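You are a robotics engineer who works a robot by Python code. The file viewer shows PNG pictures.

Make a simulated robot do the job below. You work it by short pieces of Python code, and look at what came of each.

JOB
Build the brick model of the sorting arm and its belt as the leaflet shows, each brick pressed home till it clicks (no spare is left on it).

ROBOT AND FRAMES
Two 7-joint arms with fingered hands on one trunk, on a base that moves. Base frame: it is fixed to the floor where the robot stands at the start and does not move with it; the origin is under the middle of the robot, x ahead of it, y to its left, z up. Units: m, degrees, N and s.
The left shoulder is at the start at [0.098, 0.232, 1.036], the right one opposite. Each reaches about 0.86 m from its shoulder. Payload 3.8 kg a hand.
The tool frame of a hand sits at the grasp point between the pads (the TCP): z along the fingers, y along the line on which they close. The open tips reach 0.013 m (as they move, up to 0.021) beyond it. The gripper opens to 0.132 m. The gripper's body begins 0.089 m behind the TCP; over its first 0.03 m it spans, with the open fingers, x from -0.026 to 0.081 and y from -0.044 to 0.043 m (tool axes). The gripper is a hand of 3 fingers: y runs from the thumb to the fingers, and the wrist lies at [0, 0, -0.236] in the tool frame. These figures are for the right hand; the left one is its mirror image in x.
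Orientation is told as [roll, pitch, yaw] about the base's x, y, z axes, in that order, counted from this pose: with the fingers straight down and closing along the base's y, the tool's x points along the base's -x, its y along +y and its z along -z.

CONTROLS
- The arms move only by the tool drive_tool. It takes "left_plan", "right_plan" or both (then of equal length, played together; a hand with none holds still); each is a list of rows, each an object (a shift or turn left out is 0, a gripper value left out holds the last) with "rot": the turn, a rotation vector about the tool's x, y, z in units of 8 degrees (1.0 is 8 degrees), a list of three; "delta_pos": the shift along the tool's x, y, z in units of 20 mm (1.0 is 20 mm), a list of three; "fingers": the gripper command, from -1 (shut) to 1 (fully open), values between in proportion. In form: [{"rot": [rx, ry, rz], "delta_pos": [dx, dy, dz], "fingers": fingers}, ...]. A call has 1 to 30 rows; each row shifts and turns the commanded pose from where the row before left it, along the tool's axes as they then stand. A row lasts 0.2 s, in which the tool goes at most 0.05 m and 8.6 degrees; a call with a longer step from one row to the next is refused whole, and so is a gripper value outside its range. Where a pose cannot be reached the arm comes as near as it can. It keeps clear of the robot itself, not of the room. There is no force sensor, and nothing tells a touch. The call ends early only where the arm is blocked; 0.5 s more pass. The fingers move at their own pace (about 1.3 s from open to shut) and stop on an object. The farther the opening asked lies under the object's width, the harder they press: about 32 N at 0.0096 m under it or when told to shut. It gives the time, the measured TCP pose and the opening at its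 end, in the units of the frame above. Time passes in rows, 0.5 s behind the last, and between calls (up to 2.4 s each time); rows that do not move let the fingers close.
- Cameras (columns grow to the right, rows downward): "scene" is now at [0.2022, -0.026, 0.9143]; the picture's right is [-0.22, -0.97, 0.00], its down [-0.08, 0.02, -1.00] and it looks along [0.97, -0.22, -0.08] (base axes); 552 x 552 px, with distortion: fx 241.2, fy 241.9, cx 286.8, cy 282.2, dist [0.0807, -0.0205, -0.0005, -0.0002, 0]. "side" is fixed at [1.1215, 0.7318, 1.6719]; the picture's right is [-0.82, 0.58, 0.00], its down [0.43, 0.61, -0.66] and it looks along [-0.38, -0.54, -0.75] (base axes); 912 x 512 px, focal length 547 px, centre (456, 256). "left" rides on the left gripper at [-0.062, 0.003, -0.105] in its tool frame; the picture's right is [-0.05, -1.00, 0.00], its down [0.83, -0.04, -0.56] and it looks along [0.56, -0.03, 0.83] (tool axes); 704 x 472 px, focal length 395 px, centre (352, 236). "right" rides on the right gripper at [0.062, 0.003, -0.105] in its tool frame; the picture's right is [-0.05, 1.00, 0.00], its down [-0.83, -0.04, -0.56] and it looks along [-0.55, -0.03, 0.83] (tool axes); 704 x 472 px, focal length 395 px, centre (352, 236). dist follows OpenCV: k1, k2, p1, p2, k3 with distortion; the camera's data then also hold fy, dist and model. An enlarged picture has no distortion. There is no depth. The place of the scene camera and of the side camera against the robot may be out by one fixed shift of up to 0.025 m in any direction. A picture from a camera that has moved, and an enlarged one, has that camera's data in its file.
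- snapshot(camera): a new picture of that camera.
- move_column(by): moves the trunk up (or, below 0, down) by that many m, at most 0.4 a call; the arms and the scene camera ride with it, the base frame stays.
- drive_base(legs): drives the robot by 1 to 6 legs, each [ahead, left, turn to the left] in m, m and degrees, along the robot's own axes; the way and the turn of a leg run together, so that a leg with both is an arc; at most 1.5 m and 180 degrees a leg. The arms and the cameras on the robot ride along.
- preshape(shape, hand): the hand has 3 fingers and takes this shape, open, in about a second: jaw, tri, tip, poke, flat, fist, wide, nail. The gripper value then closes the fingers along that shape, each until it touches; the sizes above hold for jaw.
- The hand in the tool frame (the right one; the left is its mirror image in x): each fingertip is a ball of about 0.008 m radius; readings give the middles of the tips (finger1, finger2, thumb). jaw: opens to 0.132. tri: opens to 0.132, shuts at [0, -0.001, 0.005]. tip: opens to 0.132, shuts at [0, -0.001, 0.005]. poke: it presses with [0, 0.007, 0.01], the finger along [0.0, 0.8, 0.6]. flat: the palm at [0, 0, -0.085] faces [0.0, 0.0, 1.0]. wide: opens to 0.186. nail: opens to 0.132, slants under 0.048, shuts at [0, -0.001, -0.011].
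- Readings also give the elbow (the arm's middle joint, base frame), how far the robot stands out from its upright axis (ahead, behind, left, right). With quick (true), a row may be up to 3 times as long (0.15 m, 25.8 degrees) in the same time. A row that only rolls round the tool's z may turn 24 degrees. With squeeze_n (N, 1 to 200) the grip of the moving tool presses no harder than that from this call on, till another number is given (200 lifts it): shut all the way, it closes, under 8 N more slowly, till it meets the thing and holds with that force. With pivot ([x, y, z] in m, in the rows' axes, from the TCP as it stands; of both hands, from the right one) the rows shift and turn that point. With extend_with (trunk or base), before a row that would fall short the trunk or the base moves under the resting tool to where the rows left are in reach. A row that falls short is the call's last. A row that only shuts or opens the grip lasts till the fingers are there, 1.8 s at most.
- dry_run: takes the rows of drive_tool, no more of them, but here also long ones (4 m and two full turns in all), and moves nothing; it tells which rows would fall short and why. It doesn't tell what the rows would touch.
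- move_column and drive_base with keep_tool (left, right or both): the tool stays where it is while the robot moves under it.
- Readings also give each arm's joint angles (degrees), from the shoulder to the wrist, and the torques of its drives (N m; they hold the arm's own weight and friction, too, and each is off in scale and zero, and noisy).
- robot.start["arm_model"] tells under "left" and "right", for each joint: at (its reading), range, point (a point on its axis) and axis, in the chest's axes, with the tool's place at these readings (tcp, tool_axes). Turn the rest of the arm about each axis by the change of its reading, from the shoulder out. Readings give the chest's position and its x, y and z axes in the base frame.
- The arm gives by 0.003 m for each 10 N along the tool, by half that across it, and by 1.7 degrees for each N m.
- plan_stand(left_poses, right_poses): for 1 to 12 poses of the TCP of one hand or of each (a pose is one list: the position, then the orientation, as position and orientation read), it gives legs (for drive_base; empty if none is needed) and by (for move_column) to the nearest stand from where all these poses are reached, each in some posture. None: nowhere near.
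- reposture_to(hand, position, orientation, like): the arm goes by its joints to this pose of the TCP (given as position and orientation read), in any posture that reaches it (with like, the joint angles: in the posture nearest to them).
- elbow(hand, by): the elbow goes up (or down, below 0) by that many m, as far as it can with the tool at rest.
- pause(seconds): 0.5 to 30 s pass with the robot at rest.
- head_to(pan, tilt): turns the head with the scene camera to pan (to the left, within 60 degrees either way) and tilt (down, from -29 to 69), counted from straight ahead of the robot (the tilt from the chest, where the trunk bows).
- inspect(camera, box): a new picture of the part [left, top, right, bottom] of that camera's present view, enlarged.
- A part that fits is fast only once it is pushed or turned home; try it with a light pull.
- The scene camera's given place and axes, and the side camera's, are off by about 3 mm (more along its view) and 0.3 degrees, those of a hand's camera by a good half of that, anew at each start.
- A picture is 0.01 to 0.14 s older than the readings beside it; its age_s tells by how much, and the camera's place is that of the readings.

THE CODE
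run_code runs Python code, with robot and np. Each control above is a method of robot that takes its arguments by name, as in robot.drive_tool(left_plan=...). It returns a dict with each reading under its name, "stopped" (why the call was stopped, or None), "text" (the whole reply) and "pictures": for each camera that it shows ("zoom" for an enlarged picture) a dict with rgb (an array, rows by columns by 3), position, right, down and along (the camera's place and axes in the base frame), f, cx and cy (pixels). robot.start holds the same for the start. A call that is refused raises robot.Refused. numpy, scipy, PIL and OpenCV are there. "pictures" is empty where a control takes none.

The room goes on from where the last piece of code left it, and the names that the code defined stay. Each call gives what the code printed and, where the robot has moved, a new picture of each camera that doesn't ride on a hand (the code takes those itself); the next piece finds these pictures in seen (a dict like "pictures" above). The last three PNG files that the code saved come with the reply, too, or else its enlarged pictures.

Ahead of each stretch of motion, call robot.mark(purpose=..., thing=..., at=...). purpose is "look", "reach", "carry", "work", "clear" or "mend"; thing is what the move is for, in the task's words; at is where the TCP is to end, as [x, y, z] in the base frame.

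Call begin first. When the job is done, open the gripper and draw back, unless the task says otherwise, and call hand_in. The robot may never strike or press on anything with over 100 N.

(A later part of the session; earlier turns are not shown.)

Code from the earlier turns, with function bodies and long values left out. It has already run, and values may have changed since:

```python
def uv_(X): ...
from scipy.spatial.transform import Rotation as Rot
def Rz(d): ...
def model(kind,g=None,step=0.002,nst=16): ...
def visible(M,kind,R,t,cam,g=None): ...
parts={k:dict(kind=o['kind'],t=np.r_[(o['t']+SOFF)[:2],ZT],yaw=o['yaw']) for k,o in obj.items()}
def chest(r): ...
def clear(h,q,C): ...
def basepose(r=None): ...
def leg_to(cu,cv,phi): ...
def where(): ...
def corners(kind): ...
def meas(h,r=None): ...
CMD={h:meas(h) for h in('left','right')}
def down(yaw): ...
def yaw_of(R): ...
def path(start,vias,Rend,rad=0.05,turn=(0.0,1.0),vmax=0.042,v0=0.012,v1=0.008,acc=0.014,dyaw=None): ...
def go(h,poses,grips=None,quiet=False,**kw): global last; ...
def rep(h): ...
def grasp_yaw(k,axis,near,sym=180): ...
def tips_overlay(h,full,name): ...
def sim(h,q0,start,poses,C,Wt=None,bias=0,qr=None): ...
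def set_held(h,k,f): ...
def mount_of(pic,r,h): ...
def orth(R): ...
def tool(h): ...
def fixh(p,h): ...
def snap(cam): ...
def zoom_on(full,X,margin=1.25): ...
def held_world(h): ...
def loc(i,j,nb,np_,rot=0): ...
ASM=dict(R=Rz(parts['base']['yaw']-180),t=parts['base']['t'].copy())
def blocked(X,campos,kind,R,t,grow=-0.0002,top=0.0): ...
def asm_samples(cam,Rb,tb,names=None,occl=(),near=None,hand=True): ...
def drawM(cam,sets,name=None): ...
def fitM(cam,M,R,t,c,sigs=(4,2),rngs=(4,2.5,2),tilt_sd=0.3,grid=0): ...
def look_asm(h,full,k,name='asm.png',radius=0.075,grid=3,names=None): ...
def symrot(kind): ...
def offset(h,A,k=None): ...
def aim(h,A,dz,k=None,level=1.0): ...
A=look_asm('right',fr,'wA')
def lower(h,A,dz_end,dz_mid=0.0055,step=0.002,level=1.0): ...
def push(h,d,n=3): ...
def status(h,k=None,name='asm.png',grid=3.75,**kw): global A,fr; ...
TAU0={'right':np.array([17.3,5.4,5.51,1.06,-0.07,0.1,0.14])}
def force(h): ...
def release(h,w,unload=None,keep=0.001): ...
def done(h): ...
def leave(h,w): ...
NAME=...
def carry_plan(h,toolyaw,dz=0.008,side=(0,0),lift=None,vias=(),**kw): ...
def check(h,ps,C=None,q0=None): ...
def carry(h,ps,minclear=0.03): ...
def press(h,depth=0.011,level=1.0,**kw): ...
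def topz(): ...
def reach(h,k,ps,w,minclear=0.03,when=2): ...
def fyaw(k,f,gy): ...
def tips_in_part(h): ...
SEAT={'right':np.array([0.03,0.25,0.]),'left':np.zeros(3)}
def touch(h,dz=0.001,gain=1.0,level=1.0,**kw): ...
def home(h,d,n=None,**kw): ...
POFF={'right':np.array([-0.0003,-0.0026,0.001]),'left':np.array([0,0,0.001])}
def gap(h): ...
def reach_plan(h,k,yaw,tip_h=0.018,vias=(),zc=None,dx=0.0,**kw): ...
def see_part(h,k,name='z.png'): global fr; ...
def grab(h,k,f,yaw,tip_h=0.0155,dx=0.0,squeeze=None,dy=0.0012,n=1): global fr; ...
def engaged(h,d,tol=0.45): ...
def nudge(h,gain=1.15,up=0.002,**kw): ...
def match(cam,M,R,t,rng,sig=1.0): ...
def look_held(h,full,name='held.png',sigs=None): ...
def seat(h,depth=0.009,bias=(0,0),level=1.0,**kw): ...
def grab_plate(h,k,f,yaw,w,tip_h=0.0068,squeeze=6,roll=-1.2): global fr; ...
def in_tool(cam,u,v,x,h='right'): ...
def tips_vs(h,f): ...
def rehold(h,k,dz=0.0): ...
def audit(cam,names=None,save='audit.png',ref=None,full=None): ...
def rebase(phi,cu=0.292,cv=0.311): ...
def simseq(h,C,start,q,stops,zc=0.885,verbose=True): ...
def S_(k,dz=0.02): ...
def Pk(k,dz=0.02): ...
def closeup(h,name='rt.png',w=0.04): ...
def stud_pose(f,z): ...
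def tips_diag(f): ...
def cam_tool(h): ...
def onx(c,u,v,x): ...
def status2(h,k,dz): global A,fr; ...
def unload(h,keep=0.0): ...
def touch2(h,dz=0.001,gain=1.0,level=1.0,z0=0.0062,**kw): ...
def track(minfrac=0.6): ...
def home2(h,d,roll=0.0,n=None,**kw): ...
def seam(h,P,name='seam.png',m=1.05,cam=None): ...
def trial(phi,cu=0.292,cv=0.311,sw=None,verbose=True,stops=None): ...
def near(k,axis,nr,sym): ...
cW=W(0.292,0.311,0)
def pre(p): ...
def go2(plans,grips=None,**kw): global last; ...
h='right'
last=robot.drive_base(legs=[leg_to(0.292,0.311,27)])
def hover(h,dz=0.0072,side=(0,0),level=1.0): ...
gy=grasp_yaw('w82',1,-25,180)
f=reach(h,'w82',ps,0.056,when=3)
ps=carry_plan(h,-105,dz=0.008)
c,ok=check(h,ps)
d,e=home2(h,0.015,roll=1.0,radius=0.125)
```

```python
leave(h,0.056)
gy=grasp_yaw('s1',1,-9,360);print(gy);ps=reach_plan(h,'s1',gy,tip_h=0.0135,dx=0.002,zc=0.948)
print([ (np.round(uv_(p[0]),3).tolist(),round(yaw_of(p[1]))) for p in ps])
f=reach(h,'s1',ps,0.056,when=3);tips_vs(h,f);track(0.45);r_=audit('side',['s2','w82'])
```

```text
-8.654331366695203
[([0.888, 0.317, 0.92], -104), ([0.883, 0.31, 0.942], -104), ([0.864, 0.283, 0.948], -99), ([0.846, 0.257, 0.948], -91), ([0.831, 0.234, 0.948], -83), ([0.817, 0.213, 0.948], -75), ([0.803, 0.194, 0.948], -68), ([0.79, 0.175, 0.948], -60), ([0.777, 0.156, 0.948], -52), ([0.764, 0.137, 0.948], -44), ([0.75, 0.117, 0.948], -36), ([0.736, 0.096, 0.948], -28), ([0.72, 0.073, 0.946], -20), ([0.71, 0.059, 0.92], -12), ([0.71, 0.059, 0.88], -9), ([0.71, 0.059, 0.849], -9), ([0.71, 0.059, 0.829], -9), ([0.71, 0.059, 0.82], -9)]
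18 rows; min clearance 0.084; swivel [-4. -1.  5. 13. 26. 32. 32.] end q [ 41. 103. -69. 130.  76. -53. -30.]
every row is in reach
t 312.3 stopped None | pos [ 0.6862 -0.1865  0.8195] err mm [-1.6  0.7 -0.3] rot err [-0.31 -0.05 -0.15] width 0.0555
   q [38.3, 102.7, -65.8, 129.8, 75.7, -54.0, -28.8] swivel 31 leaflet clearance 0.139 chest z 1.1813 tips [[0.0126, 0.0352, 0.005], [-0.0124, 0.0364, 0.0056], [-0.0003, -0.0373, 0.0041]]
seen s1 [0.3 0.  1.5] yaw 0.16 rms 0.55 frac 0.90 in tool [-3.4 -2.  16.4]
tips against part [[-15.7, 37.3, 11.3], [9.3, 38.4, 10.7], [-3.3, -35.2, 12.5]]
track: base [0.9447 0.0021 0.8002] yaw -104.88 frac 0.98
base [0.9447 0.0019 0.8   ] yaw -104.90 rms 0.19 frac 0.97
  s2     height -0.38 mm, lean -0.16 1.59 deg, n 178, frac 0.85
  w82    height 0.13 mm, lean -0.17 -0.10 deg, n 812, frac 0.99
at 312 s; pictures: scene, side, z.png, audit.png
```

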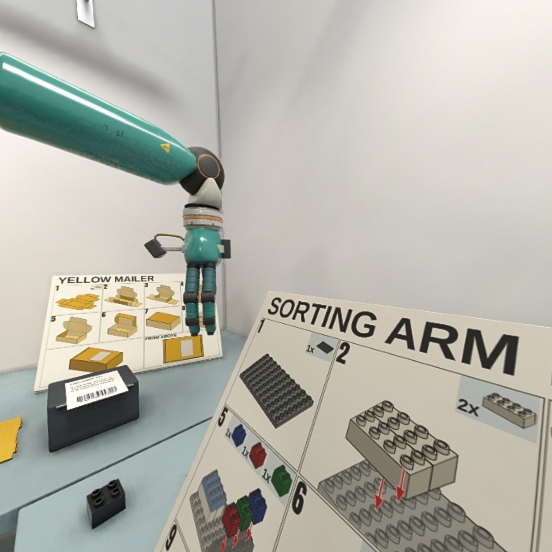

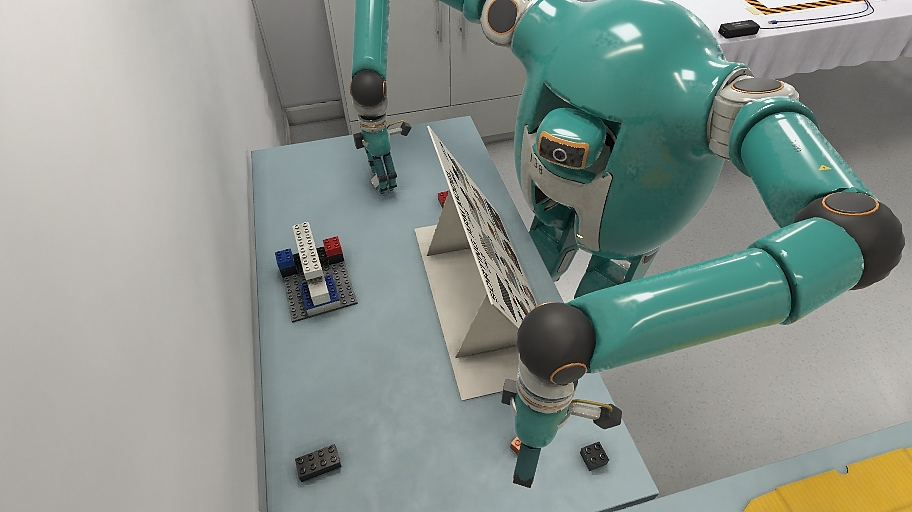

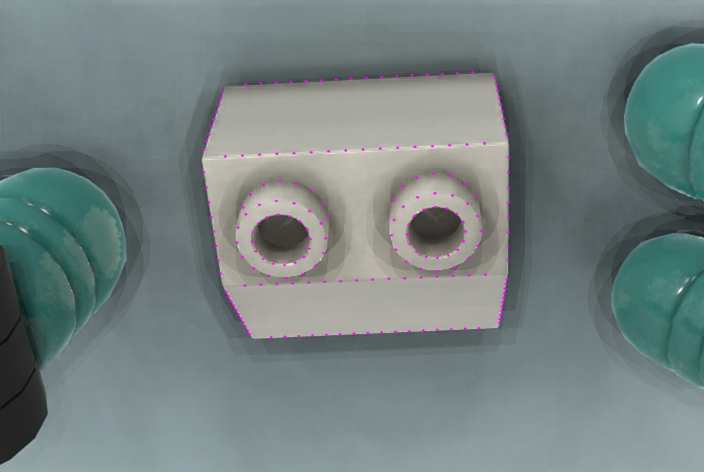

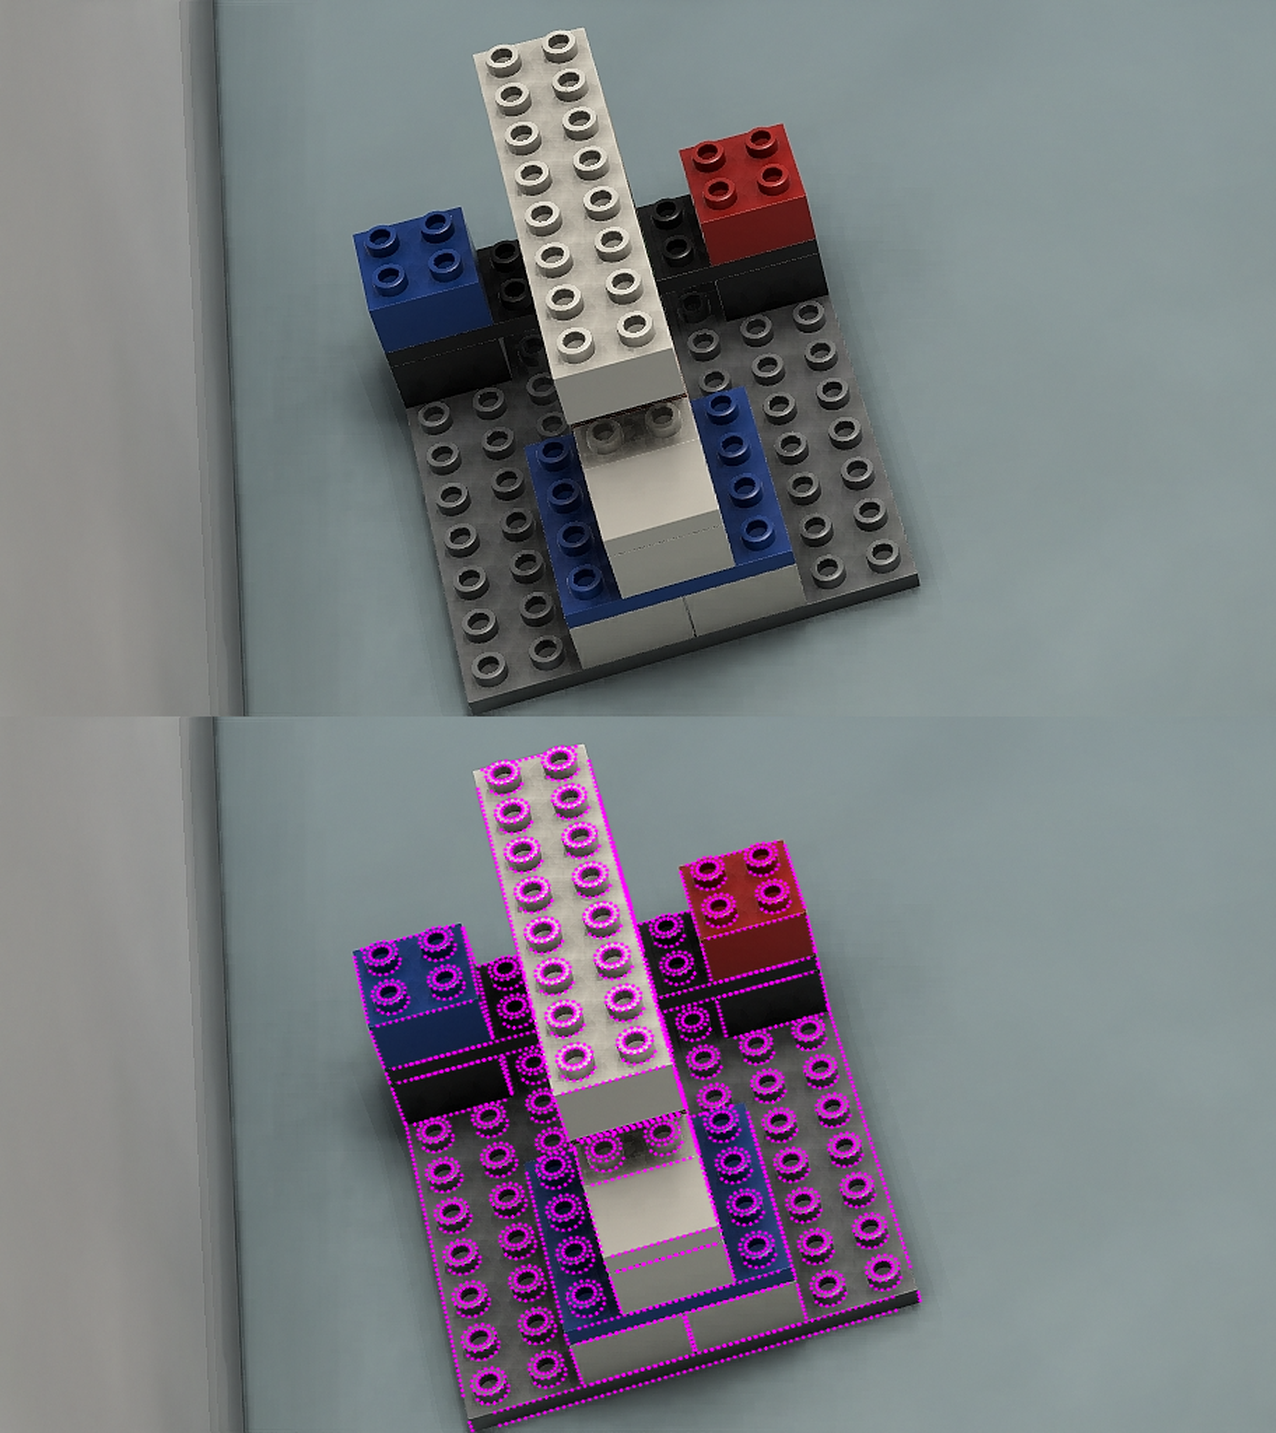

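```python
grab(h,'s1',f,fyaw('s1',f,gy),tip_h=0.010,dx=0.0015)
t_=tips_in_part(h);assert t_[:2,0].min()>-16.5 and t_[:2,0].max()<12 and t_[:,2].max()<13
SEAT['right']=np.array([0.1,0,0])
ps=carry_plan(h,-105,dz=0.0085);print(yaw_of(ps[-1][1]));c,ok=check(h,ps);assert ok and c>0.04
robot.mark(purpose='carry',thing=NAME['s1'],at=list(map(float,ps[-1][0])))
go(h,ps);TAU0[h]=np.array(last[h+'_joint torques']);d,e=status(h,grid=4.5,radius=0.085)
```

```text
t 314.3 stopped None | pos [ 0.6879 -0.1877  0.8182] err mm [-1.6  0.7 -0.2] rot err [-0.14  0.06 -0.1 ] width 0.0268
   q [38.2, 102.7, -65.9, 129.0, 76.6, -53.5, -30.5] swivel 32 leaflet clearance 0.143 chest z 1.1812 tips [[0.0117, 0.0212, 0.005], [-0.0121, 0.0211, 0.0056], [-0.0004, -0.0202, 0.0027]]
held s1 in tool mm [-2.3 -1.4 14.5] lean deg [0.1  1.65] yaw 179.55 rms 0.25 frac 0.89
tips [[-13.8, 22.4, 10.2], [10.0, 22.2, 9.5], [-2.0, -19.1, 11.2]]
-105.2549784709054
18 rows; min clearance 0.090; swivel [32. 31. 22. 11.  3. -4. -5.] end q [ 72.  63. -57.  88.  84. -91.  61.]
every row is in reach
t 318.4 stopped None | pos [ 0.9289 -0.0439  0.9324] err mm [-3.3 -0.4 -1.2] rot err [-0.28  0.13  0.15] width 0.0269
   q [72.1, 63.0, -59.5, 87.1, 84.3, -89.5, 60.9] swivel -3 leaflet clearance 0.152 chest z 1.1841 tips [[0.0117, 0.0212, 0.005], [-0.0121, 0.0211, 0.0056], [-0.0004, -0.0202, 0.0027]]
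held s1 in tool mm [-2.2 -1.4 14.4] lean deg [-0.18  1.94] yaw 179.54 rms 0.33 frac 0.96
model: shift [ 0.6  -1.28  1.22 -0.02 -0.13  0.  ] n 749 rms 0.39 frac 0.93
OFFSET mm [ 1.32 -1.53  6.48] deg [-0.22  0.17  0.14] | base at [9.415e-01 6.000e-04 8.028e-01] yaw -104.81
at 318 s; pictures: scene, side, held.png, asm.png
```

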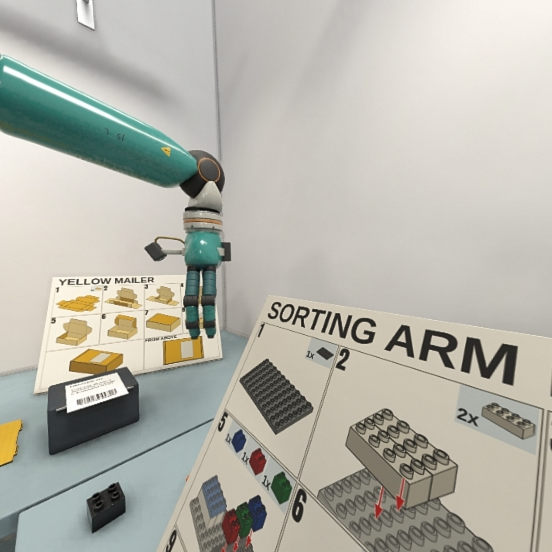

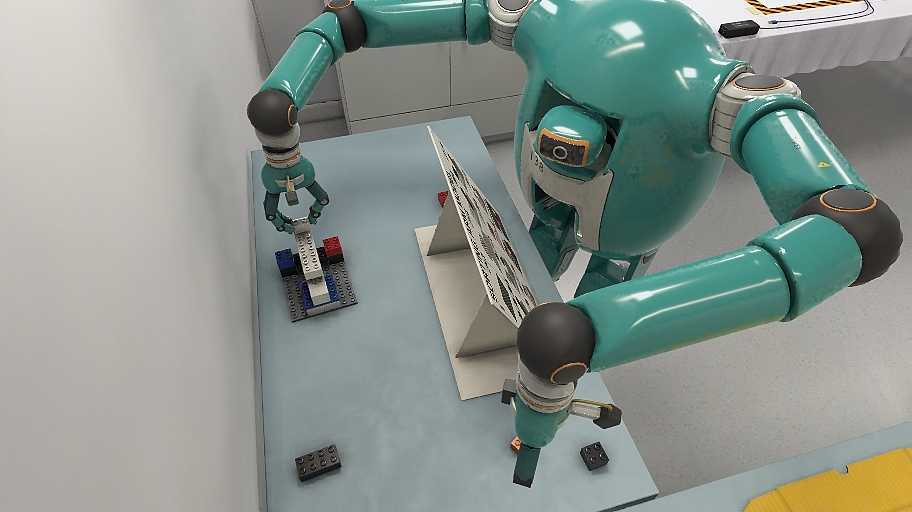

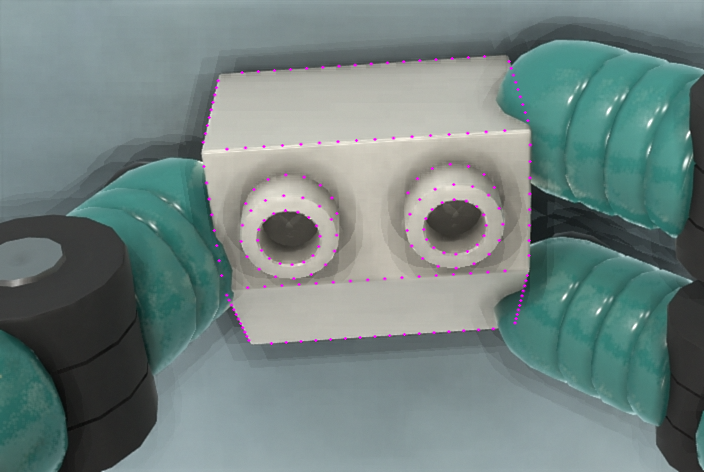

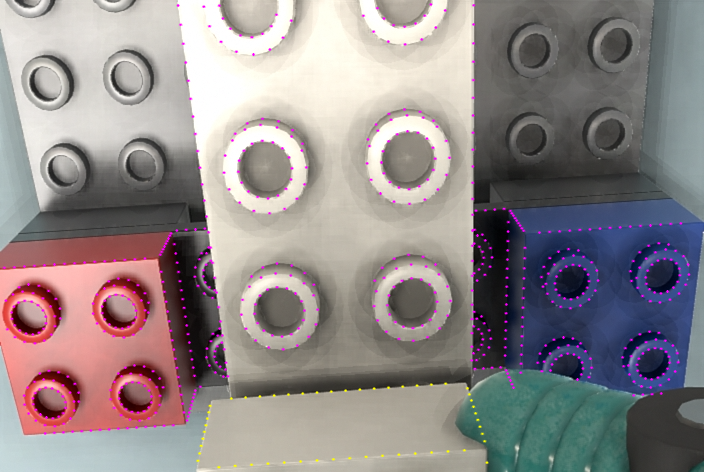

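```python
d,e=touch2(h,dz=0.0008,gain=0.75,radius=0.085)
if engaged(h,d): d,e=home2(h,0.013,roll=1.0,radius=0.085)
```

```text
t 319.3 stopped None | pos [ 0.9327 -0.0433  0.9292] err mm [-0.8 -0.5  1.3] rot err [-0.14  0.01 -0.1 ] width 0.0269
   q [72.0, 62.4, -59.8, 86.4, 83.7, -89.3, 61.2] swivel -3 leaflet clearance 0.150 chest z 1.1842 tips [[0.0117, 0.0212, 0.005], [-0.0121, 0.0211, 0.0056], [-0.0004, -0.0202, 0.0027]]
held s1 in tool mm [-2.5 -1.5 14.2] lean deg [0.46 2.02] yaw 179.41 rms 0.28 frac 0.94
model: shift [-0.71  1.45 -0.25 -0.03  0.05 -0.07] n 748 rms 0.39 frac 0.93
OFFSET mm [0.21 0.   3.34] deg [-0.09 -0.68 -0.13] | base at [0.9431 0.001  0.8026] yaw -104.87
force on the world N [ 2.5  2.  -3.1]
t 320.5 stopped None | pos [ 0.9322 -0.0423  0.9237] err mm [-1.3  0.5  8.8] rot err [ 0.12 -0.17 -0.1 ] width 0.0279
   q [71.2, 62.5, -59.7, 87.3, 82.5, -88.2, 61.7] swivel -3 leaflet clearance 0.150 chest z 1.1846 tips [[0.0117, 0.0212, 0.005], [-0.0121, 0.0211, 0.0056], [-0.0004, -0.0202, 0.0027]]
held s1 in tool mm [-2.5 -1.3 12.9] lean deg [0.44 2.81] yaw 179.44 rms 0.32 frac 0.89
model: shift [-1.09  1.51 -0.81 -0.    0.08 -0.09] n 726 rms 0.38 frac 0.92
OFFSET mm [0.11 0.07 0.14] deg [ 0.22 -0.45 -0.1 ] | base at [0.9433 0.0014 0.8021] yaw -104.90
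force on the world N [  2.7   2.7 -20. ]
[[-13.9, 22.2, 9.1], [9.9, 21.9, 8.3], [-2.2, -19.4, 9.3]]
gap 0.15 mm (raw 0.14)
at 320 s; pictures: scene, side, asm.png
```

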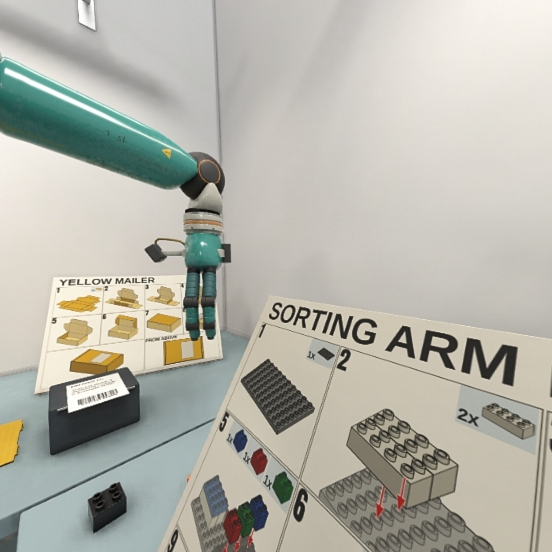

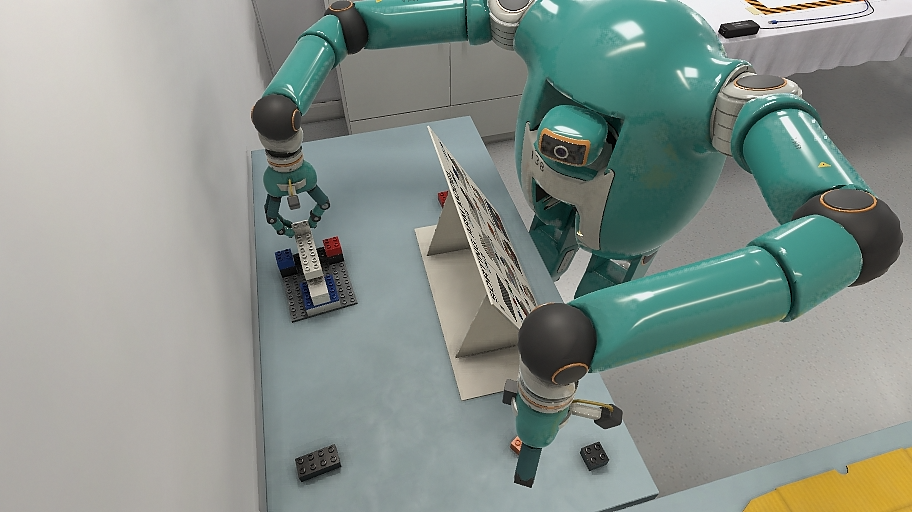

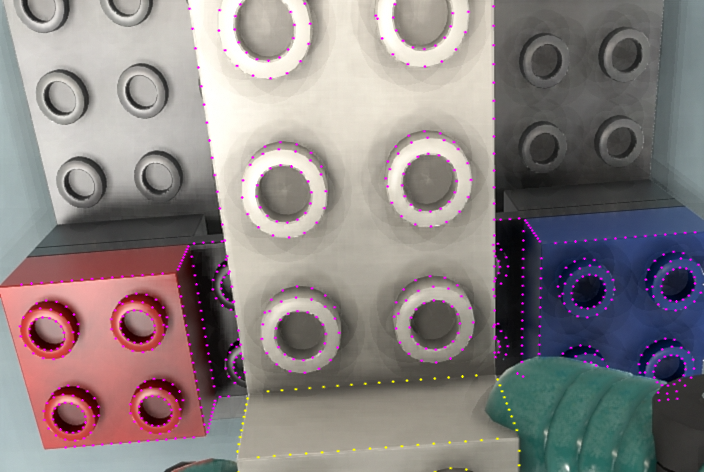

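```python
p,R=CMD[h];Aj=A['R'][:,1]
go(h,[(p-[0,0,0.003*s],Rot.from_rotvec(Aj*np.radians(2.0*s)).as_matrix()@R) for s in (0.5,1)]);d,e=status(h,radius=0.085);force(h);gap(h)
```

```text
t 321.4 stopped None | pos [ 0.9324 -0.042   0.9233] err mm [-1.1  0.8 11.4] rot err [-0.25 -0.4  -0.22] width 0.0283
   q [72.0, 64.8, -59.9, 89.3, 83.9, -86.0, 62.1] swivel -2 leaflet clearance 0.153 chest z 1.1806 tips [[0.0117, 0.0212, 0.005], [-0.0121, 0.0211, 0.0056], [0.0004, -0.0196, 0.0029]]
held s1 in tool mm [-3.  -1.1 12.5] lean deg [2.24 3.3 ] yaw 179.42 rms 0.34 frac 0.90
model: shift [-1.58  1.4  -0.57 -0.07  0.04 -0.09] n 707 rms 0.38 frac 0.91
OFFSET mm [0.18 0.05 0.04] deg [ 0.08 -0.48 -0.17] | base at [0.9432 0.0018 0.8023] yaw -104.89
force on the world N [  7.3   4.8 -26.7]
gap 0.18 mm (raw 0.04)
at 321 s; pictures: scene, side, asm.png
```

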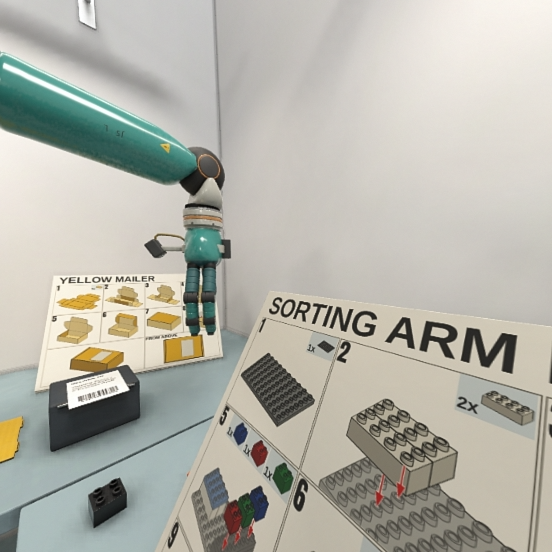

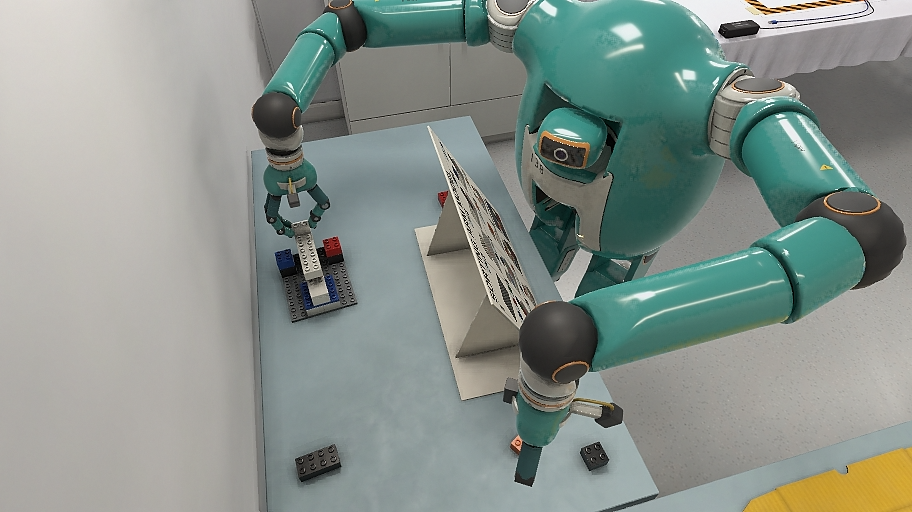

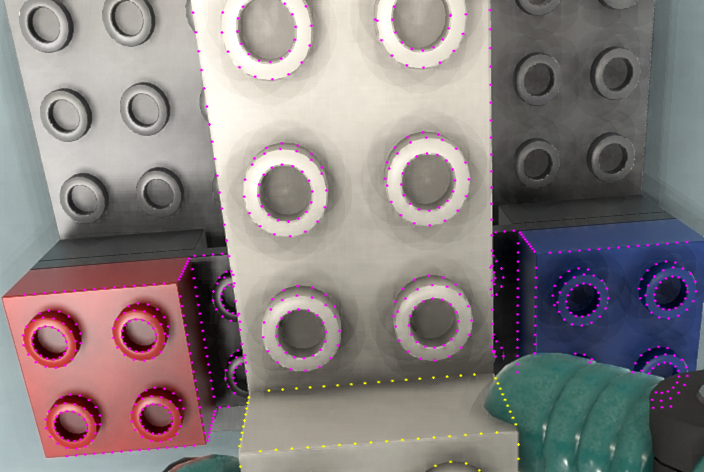

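```python
leave('right',0.056)
C=chest(last);h='left'
print(np.round(uv_(CMD[h][0]),3),yaw_of(CMD[h][1]),meas(h)[0]-CMD[h][0])
for gy in (164.3,74.3):
    gy=grasp_yaw('k5',0,gy,90)
    hov=parts['k5']['t']+POFF[h]+[0,0,0.026];p0=CMD[h][0]
    psL=path(CMD[h],[np.r_[hov[:2],0.91],hov],down(gy),rad=0.04,turn=(0.05,0.75),v0=0.008,v1=0.004,acc=0.011)
    print(gy);check(h,psL)
print([ (np.round(uv_(p[0]),3).tolist(),round(yaw_of(p[1]))) for p in psL])
```

```text
[0.638 0.825 1.001] 127.69999999999999 [ 0.002  -0.0009  0.0022]
164.32583673780317
10 rows; min clearance 0.096; swivel [19. 22. 26. 29. 29.] end q [  88.   78. -105.  106.  -89.   56.  112.]
every row is in reach
74.32583673780317
11 rows; min clearance 0.096; swivel [19. 20. 22. 26. 27.] end q [  84.   78. -100.  106.  -90.   58.   22.]
every row is in reach
[([0.627, 0.823, 0.993], 127), ([0.608, 0.82, 0.98], 122), ([0.587, 0.816, 0.967], 114), ([0.57, 0.813, 0.955], 106), ([0.553, 0.81, 0.943], 98), ([0.535, 0.807, 0.931], 90), ([0.518, 0.804, 0.916], 82), ([0.505, 0.802, 0.888], 74), ([0.503, 0.802, 0.857], 74), ([0.503, 0.802, 0.837], 74), ([0.503, 0.802, 0.828], 74)]
at 323 s; pictures: scene, side
```

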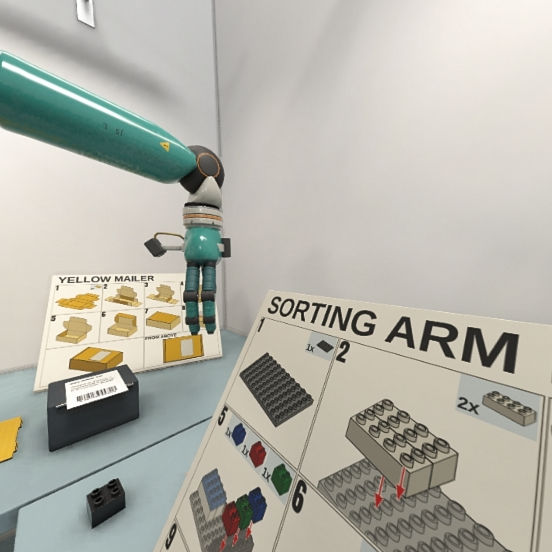

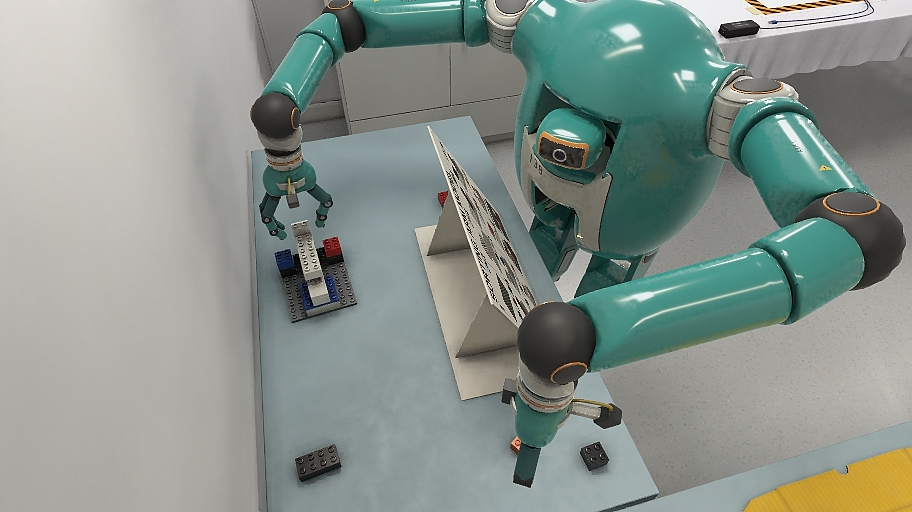

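```python
for cam in ('side','left'):
  for k in ('k5','o2'):
    try:
        s=snap(cam);o=parts[k];t=o['t'].copy();R=Rz(o['yaw']);z=zoom_on(s,corners(o['kind'])@R.T+t,1.6)
        M=model(o['kind']);M=M[visible(M,o['kind'],R,t,z)]
        R2,t2,x,rms,fr_=fitM(z,M,R,t,np.array([0,0,0.015]),sigs=(4,2),grid=4.5,tilt_sd=0.03)
        print(cam,k,((t2-t)*1000).round(1),'yaw %.2f rms %.2f frac %.2f'%(x[5],rms,fr_));drawM(z,[(M,R2,t2)],cam+k+'.png')
    except Exception as ex: print(cam,k,'ERR',ex)
```

```text
side k5 [-3.  -1.4 -3.4] yaw 0.24 rms 0.37 frac 0.98
side o2 [-2.1 -1.6 -6.3] yaw -0.34 rms 0.28 frac 0.31
numpy/_core/fromnumeric.py:3860: RuntimeWarning: Mean of empty slice.
  return _methods._mean(a, axis=axis, dtype=dtype,
numpy/_core/_methods.py:144: RuntimeWarning: invalid value encountered in scalar divide
  ret = ret.dtype.type(ret / rcount)
left k5 [5.5 3.1 0. ] yaw 0.00 rms nan frac 0.00
left o2 [-1.6 -1.2 -0.6] yaw -0.19 rms 0.38 frac 0.94
at 323 s; pictures: sideo2.png, leftk5.png, lefto2.png
```

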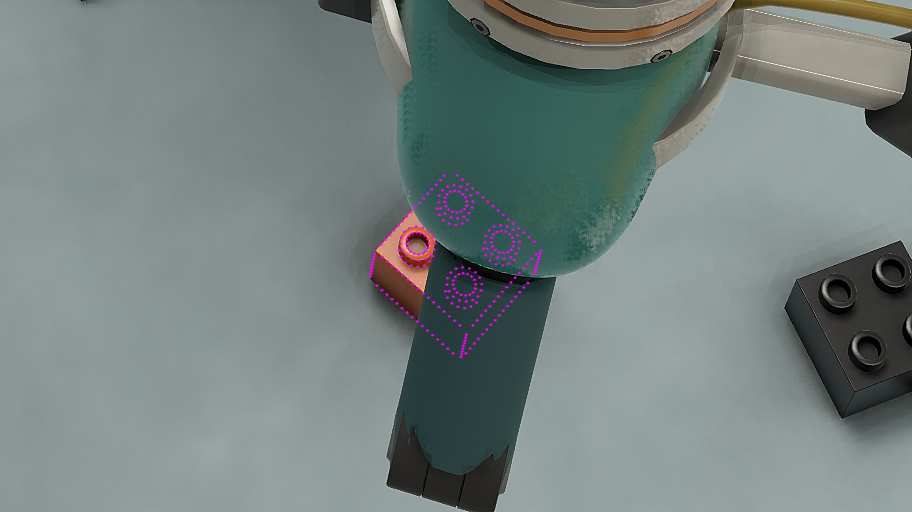

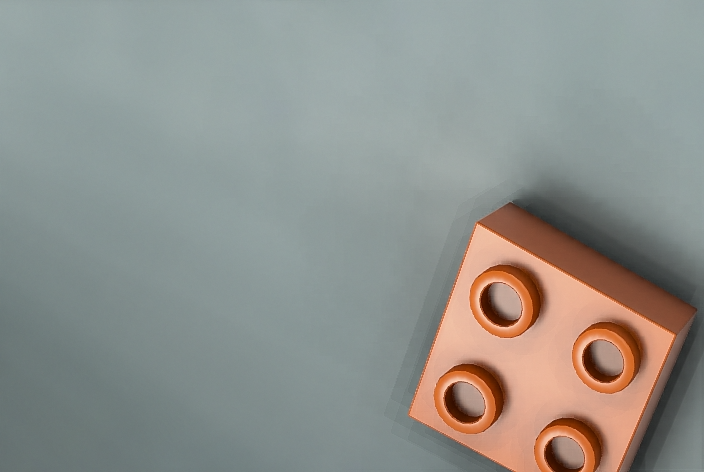

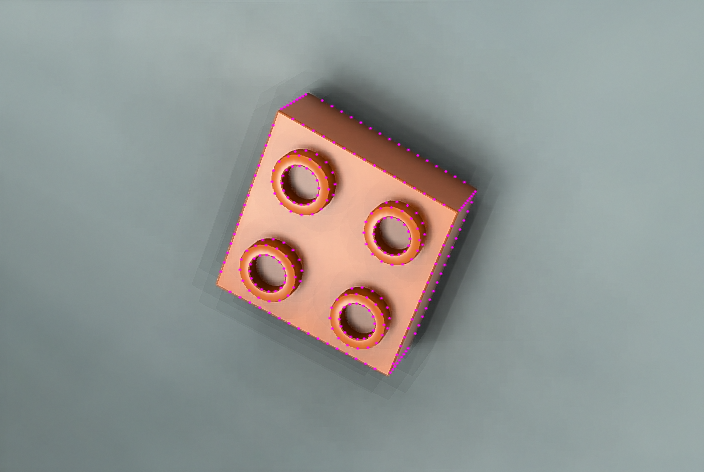

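```python
parts['k5']['t']=parts['k5']['t']+[-0.001,-0.0005,0]
gy=grasp_yaw('k5',0,164,90);hov=parts['k5']['t']+POFF[h]+[0,0,0.0245]
psL=path(CMD[h],[np.r_[hov[:2],0.91],hov],down(gy),rad=0.04,turn=(0.05,0.75),v0=0.008,v1=0.004,acc=0.011)
p0=CMD['right'][0]
psR=path(CMD['right'],[np.r_[p0[:2],0.985]],down(yaw_of(CMD['right'][1])),turn=(0.3,1.0),v0=0.005,v1=0.004,acc=0.005,vmax=0.015)
cL,okL=check('left',psL);cR,okR=check('right',psR);assert okL and okR and min(cL,cR)>0.04
robot.mark(purpose='reach',thing=NAME['k5'],at=list(map(float,hov)))
go2({'left':psL,'right':psR})
f=see_part(h,'k5');track(0.45);r_=audit('side',['w82','s1'],save=None)
```

```text
10 rows; min clearance 0.095; swivel [19. 22. 26. 29. 29.] end q [  88.   78. -105.  106.  -89.   56.  112.]
every row is in reach
6 rows; min clearance 0.153; swivel [-2. -4. -4.] end q [ 79.  65. -58.  85.  89. -96.  60.]
every row is in reach
t 326.1 stopped None | pos [0.746  0.5814 0.8272] err mm [0.2 0.4 0.9] rot err [-0.12 -0.07 -0.53] width 0.0561
   q [86.1, 77.3, -104.1, 105.9, -89.8, 56.1, 111.7] swivel 29 leaflet clearance 0.096 chest z 1.1821 tips [[-0.0127, 0.0359, 0.005], [0.0113, 0.0368, 0.005], [-0.0001, -0.037, 0.0042]]
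t 326.1 stopped None | pos [ 0.9325 -0.0419  0.9838] err mm [-1.   0.9 -1.2] rot err [-0.18 -0.26 -0.1 ] width 0.0554
   q [78.1, 64.1, -58.2, 85.3, 88.7, -95.7, 60.4] swivel -5 leaflet clearance 0.154 chest z 1.1821 tips [[0.0125, 0.0354, 0.0047], [-0.0117, 0.0362, 0.0053], [0.0006, -0.0366, 0.004]]
seen k5 [-0.9 -0.8  0. ] yaw -0.02 rms 0.43 frac 0.96 in tool [-1.4  1.9 24.9]
track: base [0.9458 0.0028 0.8002] yaw -104.90 frac 0.97
base [0.9458 0.0028 0.8002] yaw -104.91 rms 0.20 frac 0.96
  w82    height 0.03 mm, lean -0.28 -0.06 deg, n 634, frac 0.97
  s1     height 0.42 mm, lean -0.20 -0.74 deg, n 192, frac 0.89
at 326 s; pictures: scene, side, z.png
```

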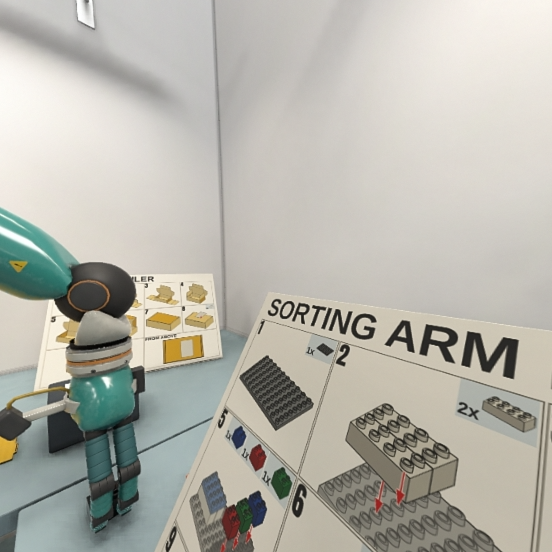

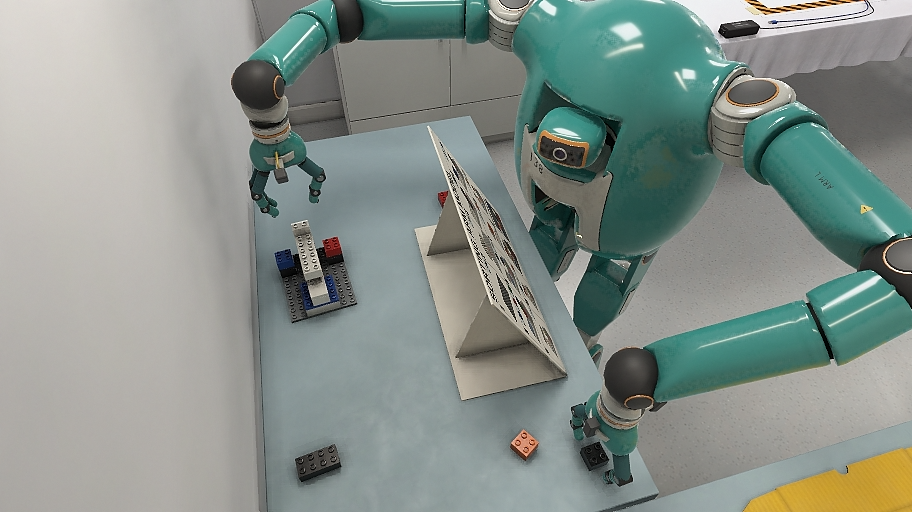

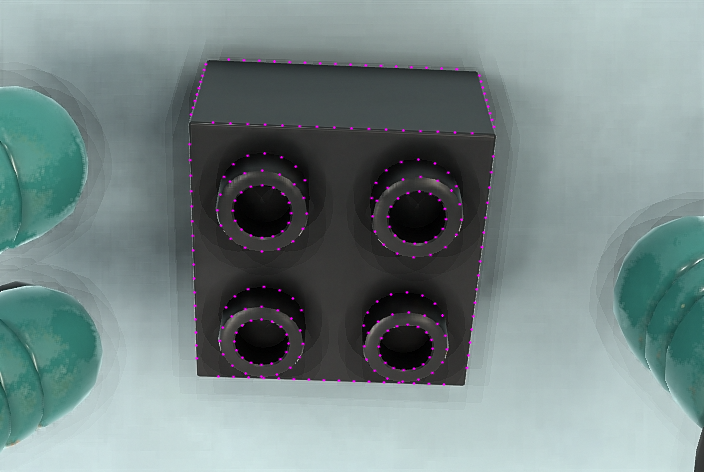

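```python
r_=audit('right',['w82','s1','blue','red'],ref=['w82','blue','red','kp','base'])
```

```text
base [0.9431 0.0023 0.8018] yaw -104.81 rms 0.34 frac 0.84
  w82    height 0.31 mm, lean -0.04 -0.13 deg, n 218, frac 0.93
  s1     height 0.50 mm, lean -0.07 -0.33 deg, n 199, frac 0.87
  blue   height -0.04 mm, lean -0.00 0.01 deg, n 280, frac 0.91
  red    height 0.44 mm, lean -0.16 -0.36 deg, n 280, frac 0.84
at 326 s; pictures: audit.png
```

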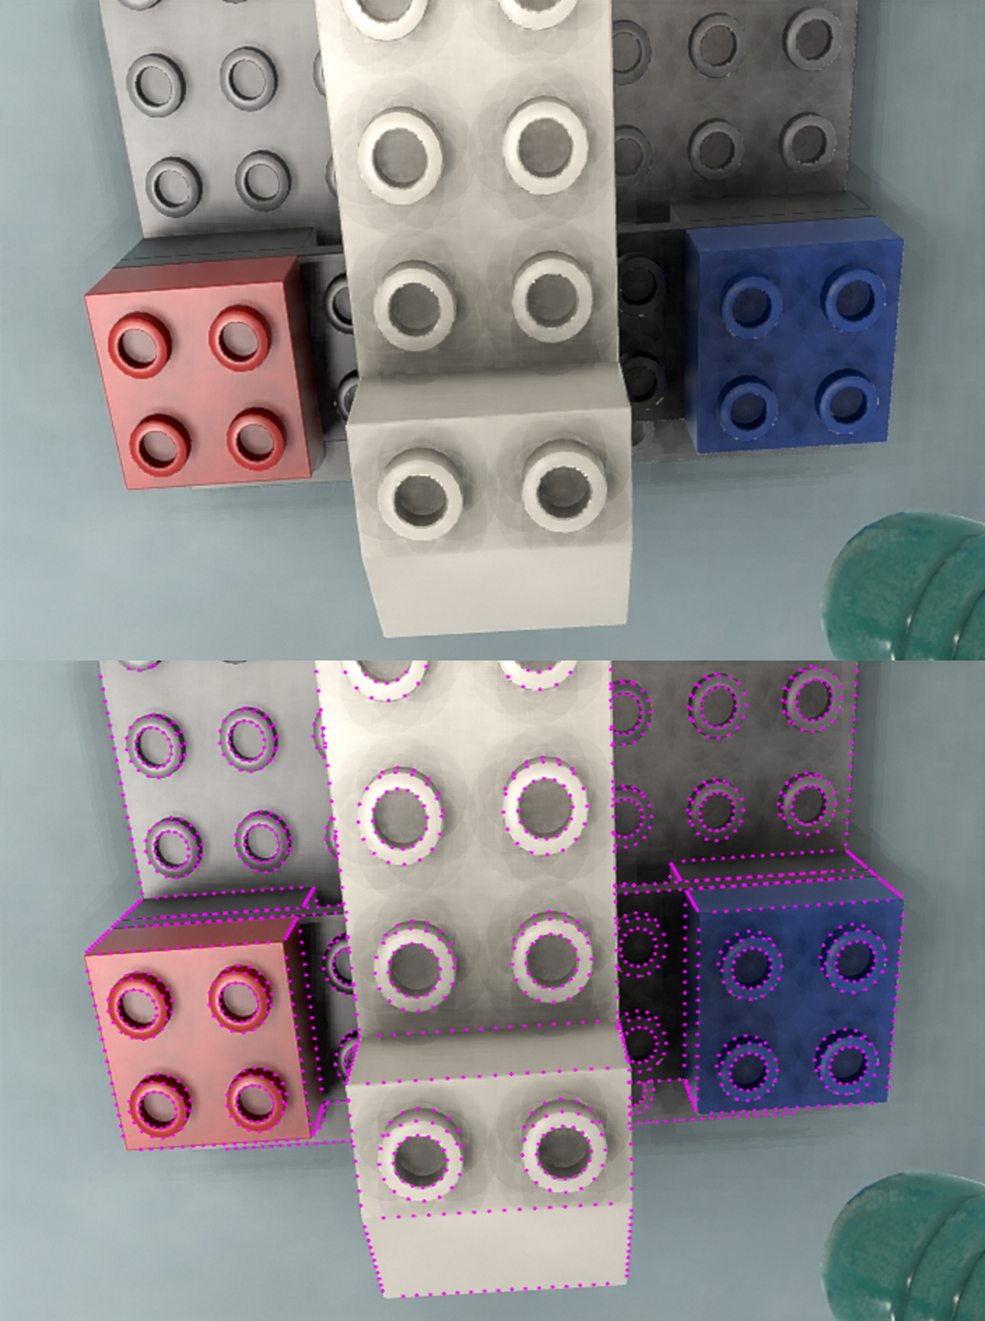

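```python
grab(h,'k5',f,fyaw('k5',f,gy),tip_h=0.015,dx=-0.001)
p_,hd=basepose();dphi=-25-(hd+20)
hov=S_('k5',0.02+0.045)+ASM['R']@[-0.006,0.014,0];pp=p_+Rz(-dphi)@(hov-cW);pp[2]=hov[2]
p0=CMD[h][0]
ps=path(CMD[h],[np.r_[p0[:2],0.885],pp],down(75-dphi),rad=0.035,turn=(0.15,0.95),v0=0.006,v1=0.008,acc=0.011)
c,ok=check(h,ps);assert ok and c>0.05
q=sim(h,last[h+'_joint angles'],CMD[h],ps,chest(last))[-1]
cl=[round(clear(h,q,rebase(p)[0]),3) for p in (27,20,15,10,5,-5,-15,-25)];print(cl);assert min(cl)>0.055
robot.mark(purpose='carry',thing=NAME['k5'],at=list(map(float,hov)))
go(h,ps)
cl=[round(clear(hh,last[hh+'_joint angles'],rebase(p)[0]),3) for hh in CMD for p in (20,15,10,5,-10,-25)];print(cl);assert min(cl)>0.055
last=robot.drive_base(legs=[leg_to(0.292,0.311,-25)]);print(last['stopped']);where()
for hh in CMD: CMD[hh]=meas(hh);rep(hh)
print(meas(h)[0]-hov);track(0.3)
```

```text
t 328.2 stopped None | pos [0.7418 0.5779 0.822 ] err mm [-0.9 -0.7  0.6] rot err [-0.12 -0.25 -0.41] width 0.0269
   q [85.6, 77.1, -104.3, 106.5, -90.8, 55.5, 113.3] swivel 29 leaflet clearance 0.092 chest z 1.1821 tips [[-0.0118, 0.0218, 0.0056], [0.0114, 0.0221, 0.0051], [0.0001, -0.0203, 0.0029]]
held k5 in tool mm [ 1.5  0.5 18.6] lean deg [-0.44  1.75] yaw -179.99 rms 0.32 frac 0.96
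tips [[13.2, 20.8, 13.7], [-10.0, 21.1, 14.1], [1.3, -21.3, 15.0]]
9 rows; min clearance 0.086; swivel [29. 24. 21. 20.] end q [100.  60. -94.  78. -74.  78.  66.]
every row is in reach
[np.float64(0.089), np.float64(0.069), np.float64(0.077), np.float64(0.098), np.float64(0.118), np.float64(0.128), np.float64(0.116), np.float64(0.107)]
t 330.6 stopped None | pos [0.8894 0.5191 0.977 ] err mm [ 1.3 -0.2  0.9] rot err [ 0.04 -0.22 -0.5 ] width 0.0269
   q [100.9, 60.4, -93.7, 78.6, -74.0, 78.5, 66.0] swivel 20 leaflet clearance 0.086 chest z 1.1808 tips [[-0.0114, 0.0211, 0.0053], [0.0114, 0.0221, 0.0051], [0.0001, -0.0203, 0.0029]]
[np.float64(0.069), np.float64(0.077), np.float64(0.098), np.float64(0.119), np.float64(0.121), np.float64(0.106), np.float64(0.186), np.float64(0.21), np.float64(0.215), np.float64(0.226), np.float64(0.279), np.float64(0.353)]
None
stand u,v,phi [0.295 0.315] -25.0
t 333.4 stopped None | pos [ 0.9557 -0.0092  0.9774] err mm [0. 0. 0.] rot err [0. 0. 0.] width 0.0271
   q [100.9, 60.3, -93.7, 78.5, -74.1, 78.5, 66.1] swivel 20 leaflet clearance 0.106 chest z 1.1805 tips [[-0.0114, 0.0211, 0.0053], [0.0119, 0.0217, 0.0052], [0.0005, -0.0206, 0.0035]]
t 333.4 stopped None | pos [ 0.538  -0.3859  0.9843] err mm [0. 0. 0.] rot err [0. 0. 0.] width 0.0554
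   q [78.5, 64.4, -57.9, 85.6, 88.9, -96.1, 60.6] swivel -5 leaflet clearance 0.349 chest z 1.1805 tips [[0.0125, 0.0354, 0.0047], [-0.0117, 0.0362, 0.0053], [0.0006, -0.0366, 0.004]]
[0.00156543 0.00224712 0.00129958]
track: base [0.9457 0.0027 0.8001] yaw -104.90 frac 0.95
at 333 s; pictures: scene, side, held.png
```

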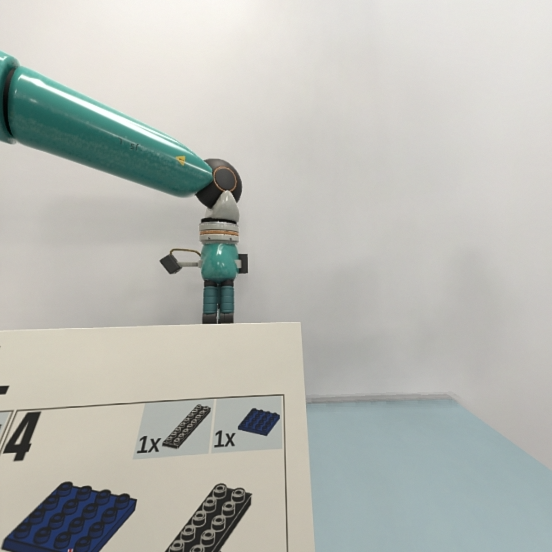

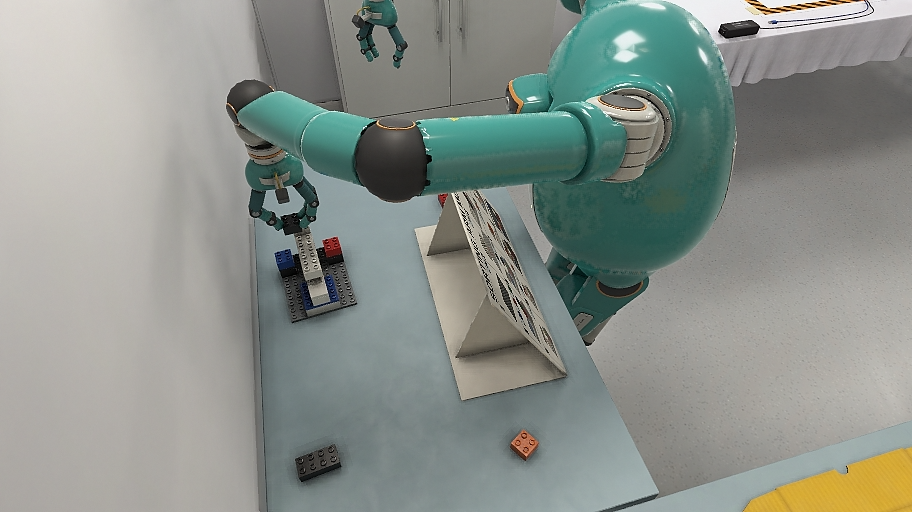

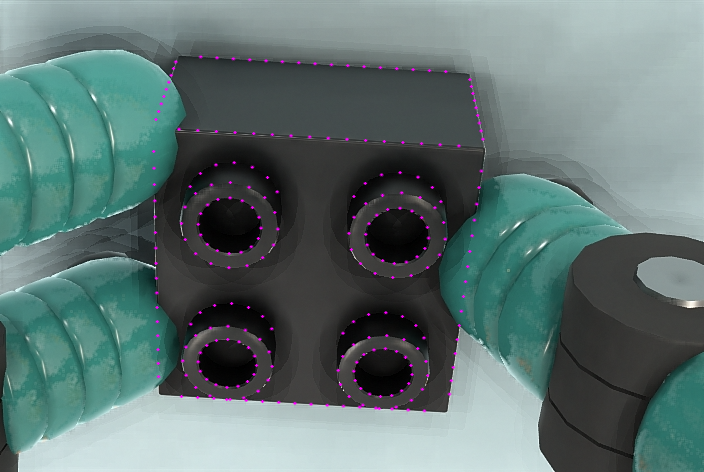

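```python
SEAT['left']=np.array([0.25,0.0,0.0])
d,e=status(h,grid=5.25,radius=0.085)
assert A['frac']>0.75
d,e=hover(h,dz=0.007,side=(-0.004,0))
```

```text
held k5 in tool mm [ 1.6  0.1 18.6] lean deg [-0.41  1.56] yaw 179.93 rms 0.28 frac 0.93
model: shift [-1.91  1.88  0.7  -0.27 -0.01 -0.07] n 518 rms 0.27 frac 0.92
OFFSET mm [-5.75 12.98 46.26] deg [ 1.98 -0.4  -0.06] | base at [0.945  0.0033 0.803 ] yaw -104.97
t 334.6 stopped None | pos [ 0.9439 -0.0077  0.937 ] err mm [ 0.8  0.1 -1.2] rot err [-0.23 -0.13 -0.05] width 0.0271
   q [97.4, 58.9, -94.2, 79.4, -74.7, 75.6, 67.3] swivel 20 leaflet clearance 0.095 chest z 1.1805 tips [[-0.0114, 0.0211, 0.0053], [0.0119, 0.0217, 0.0052], [0.0005, -0.0206, 0.0035]]
held k5 in tool mm [ 1.6 -0.  18.5] lean deg [-0.43  1.9 ] yaw 179.92 rms 0.32 frac 0.91
model: shift [-0.21  0.27 -0.8  -0.19 -0.11 -0.  ] n 423 rms 0.26 frac 0.97
OFFSET mm [-3.29 -0.    7.8 ] deg [ 0.45 -0.08 -0.01] | base at [0.9449 0.0033 0.8022] yaw -104.97
at 335 s; pictures: scene, side, asm.png
```

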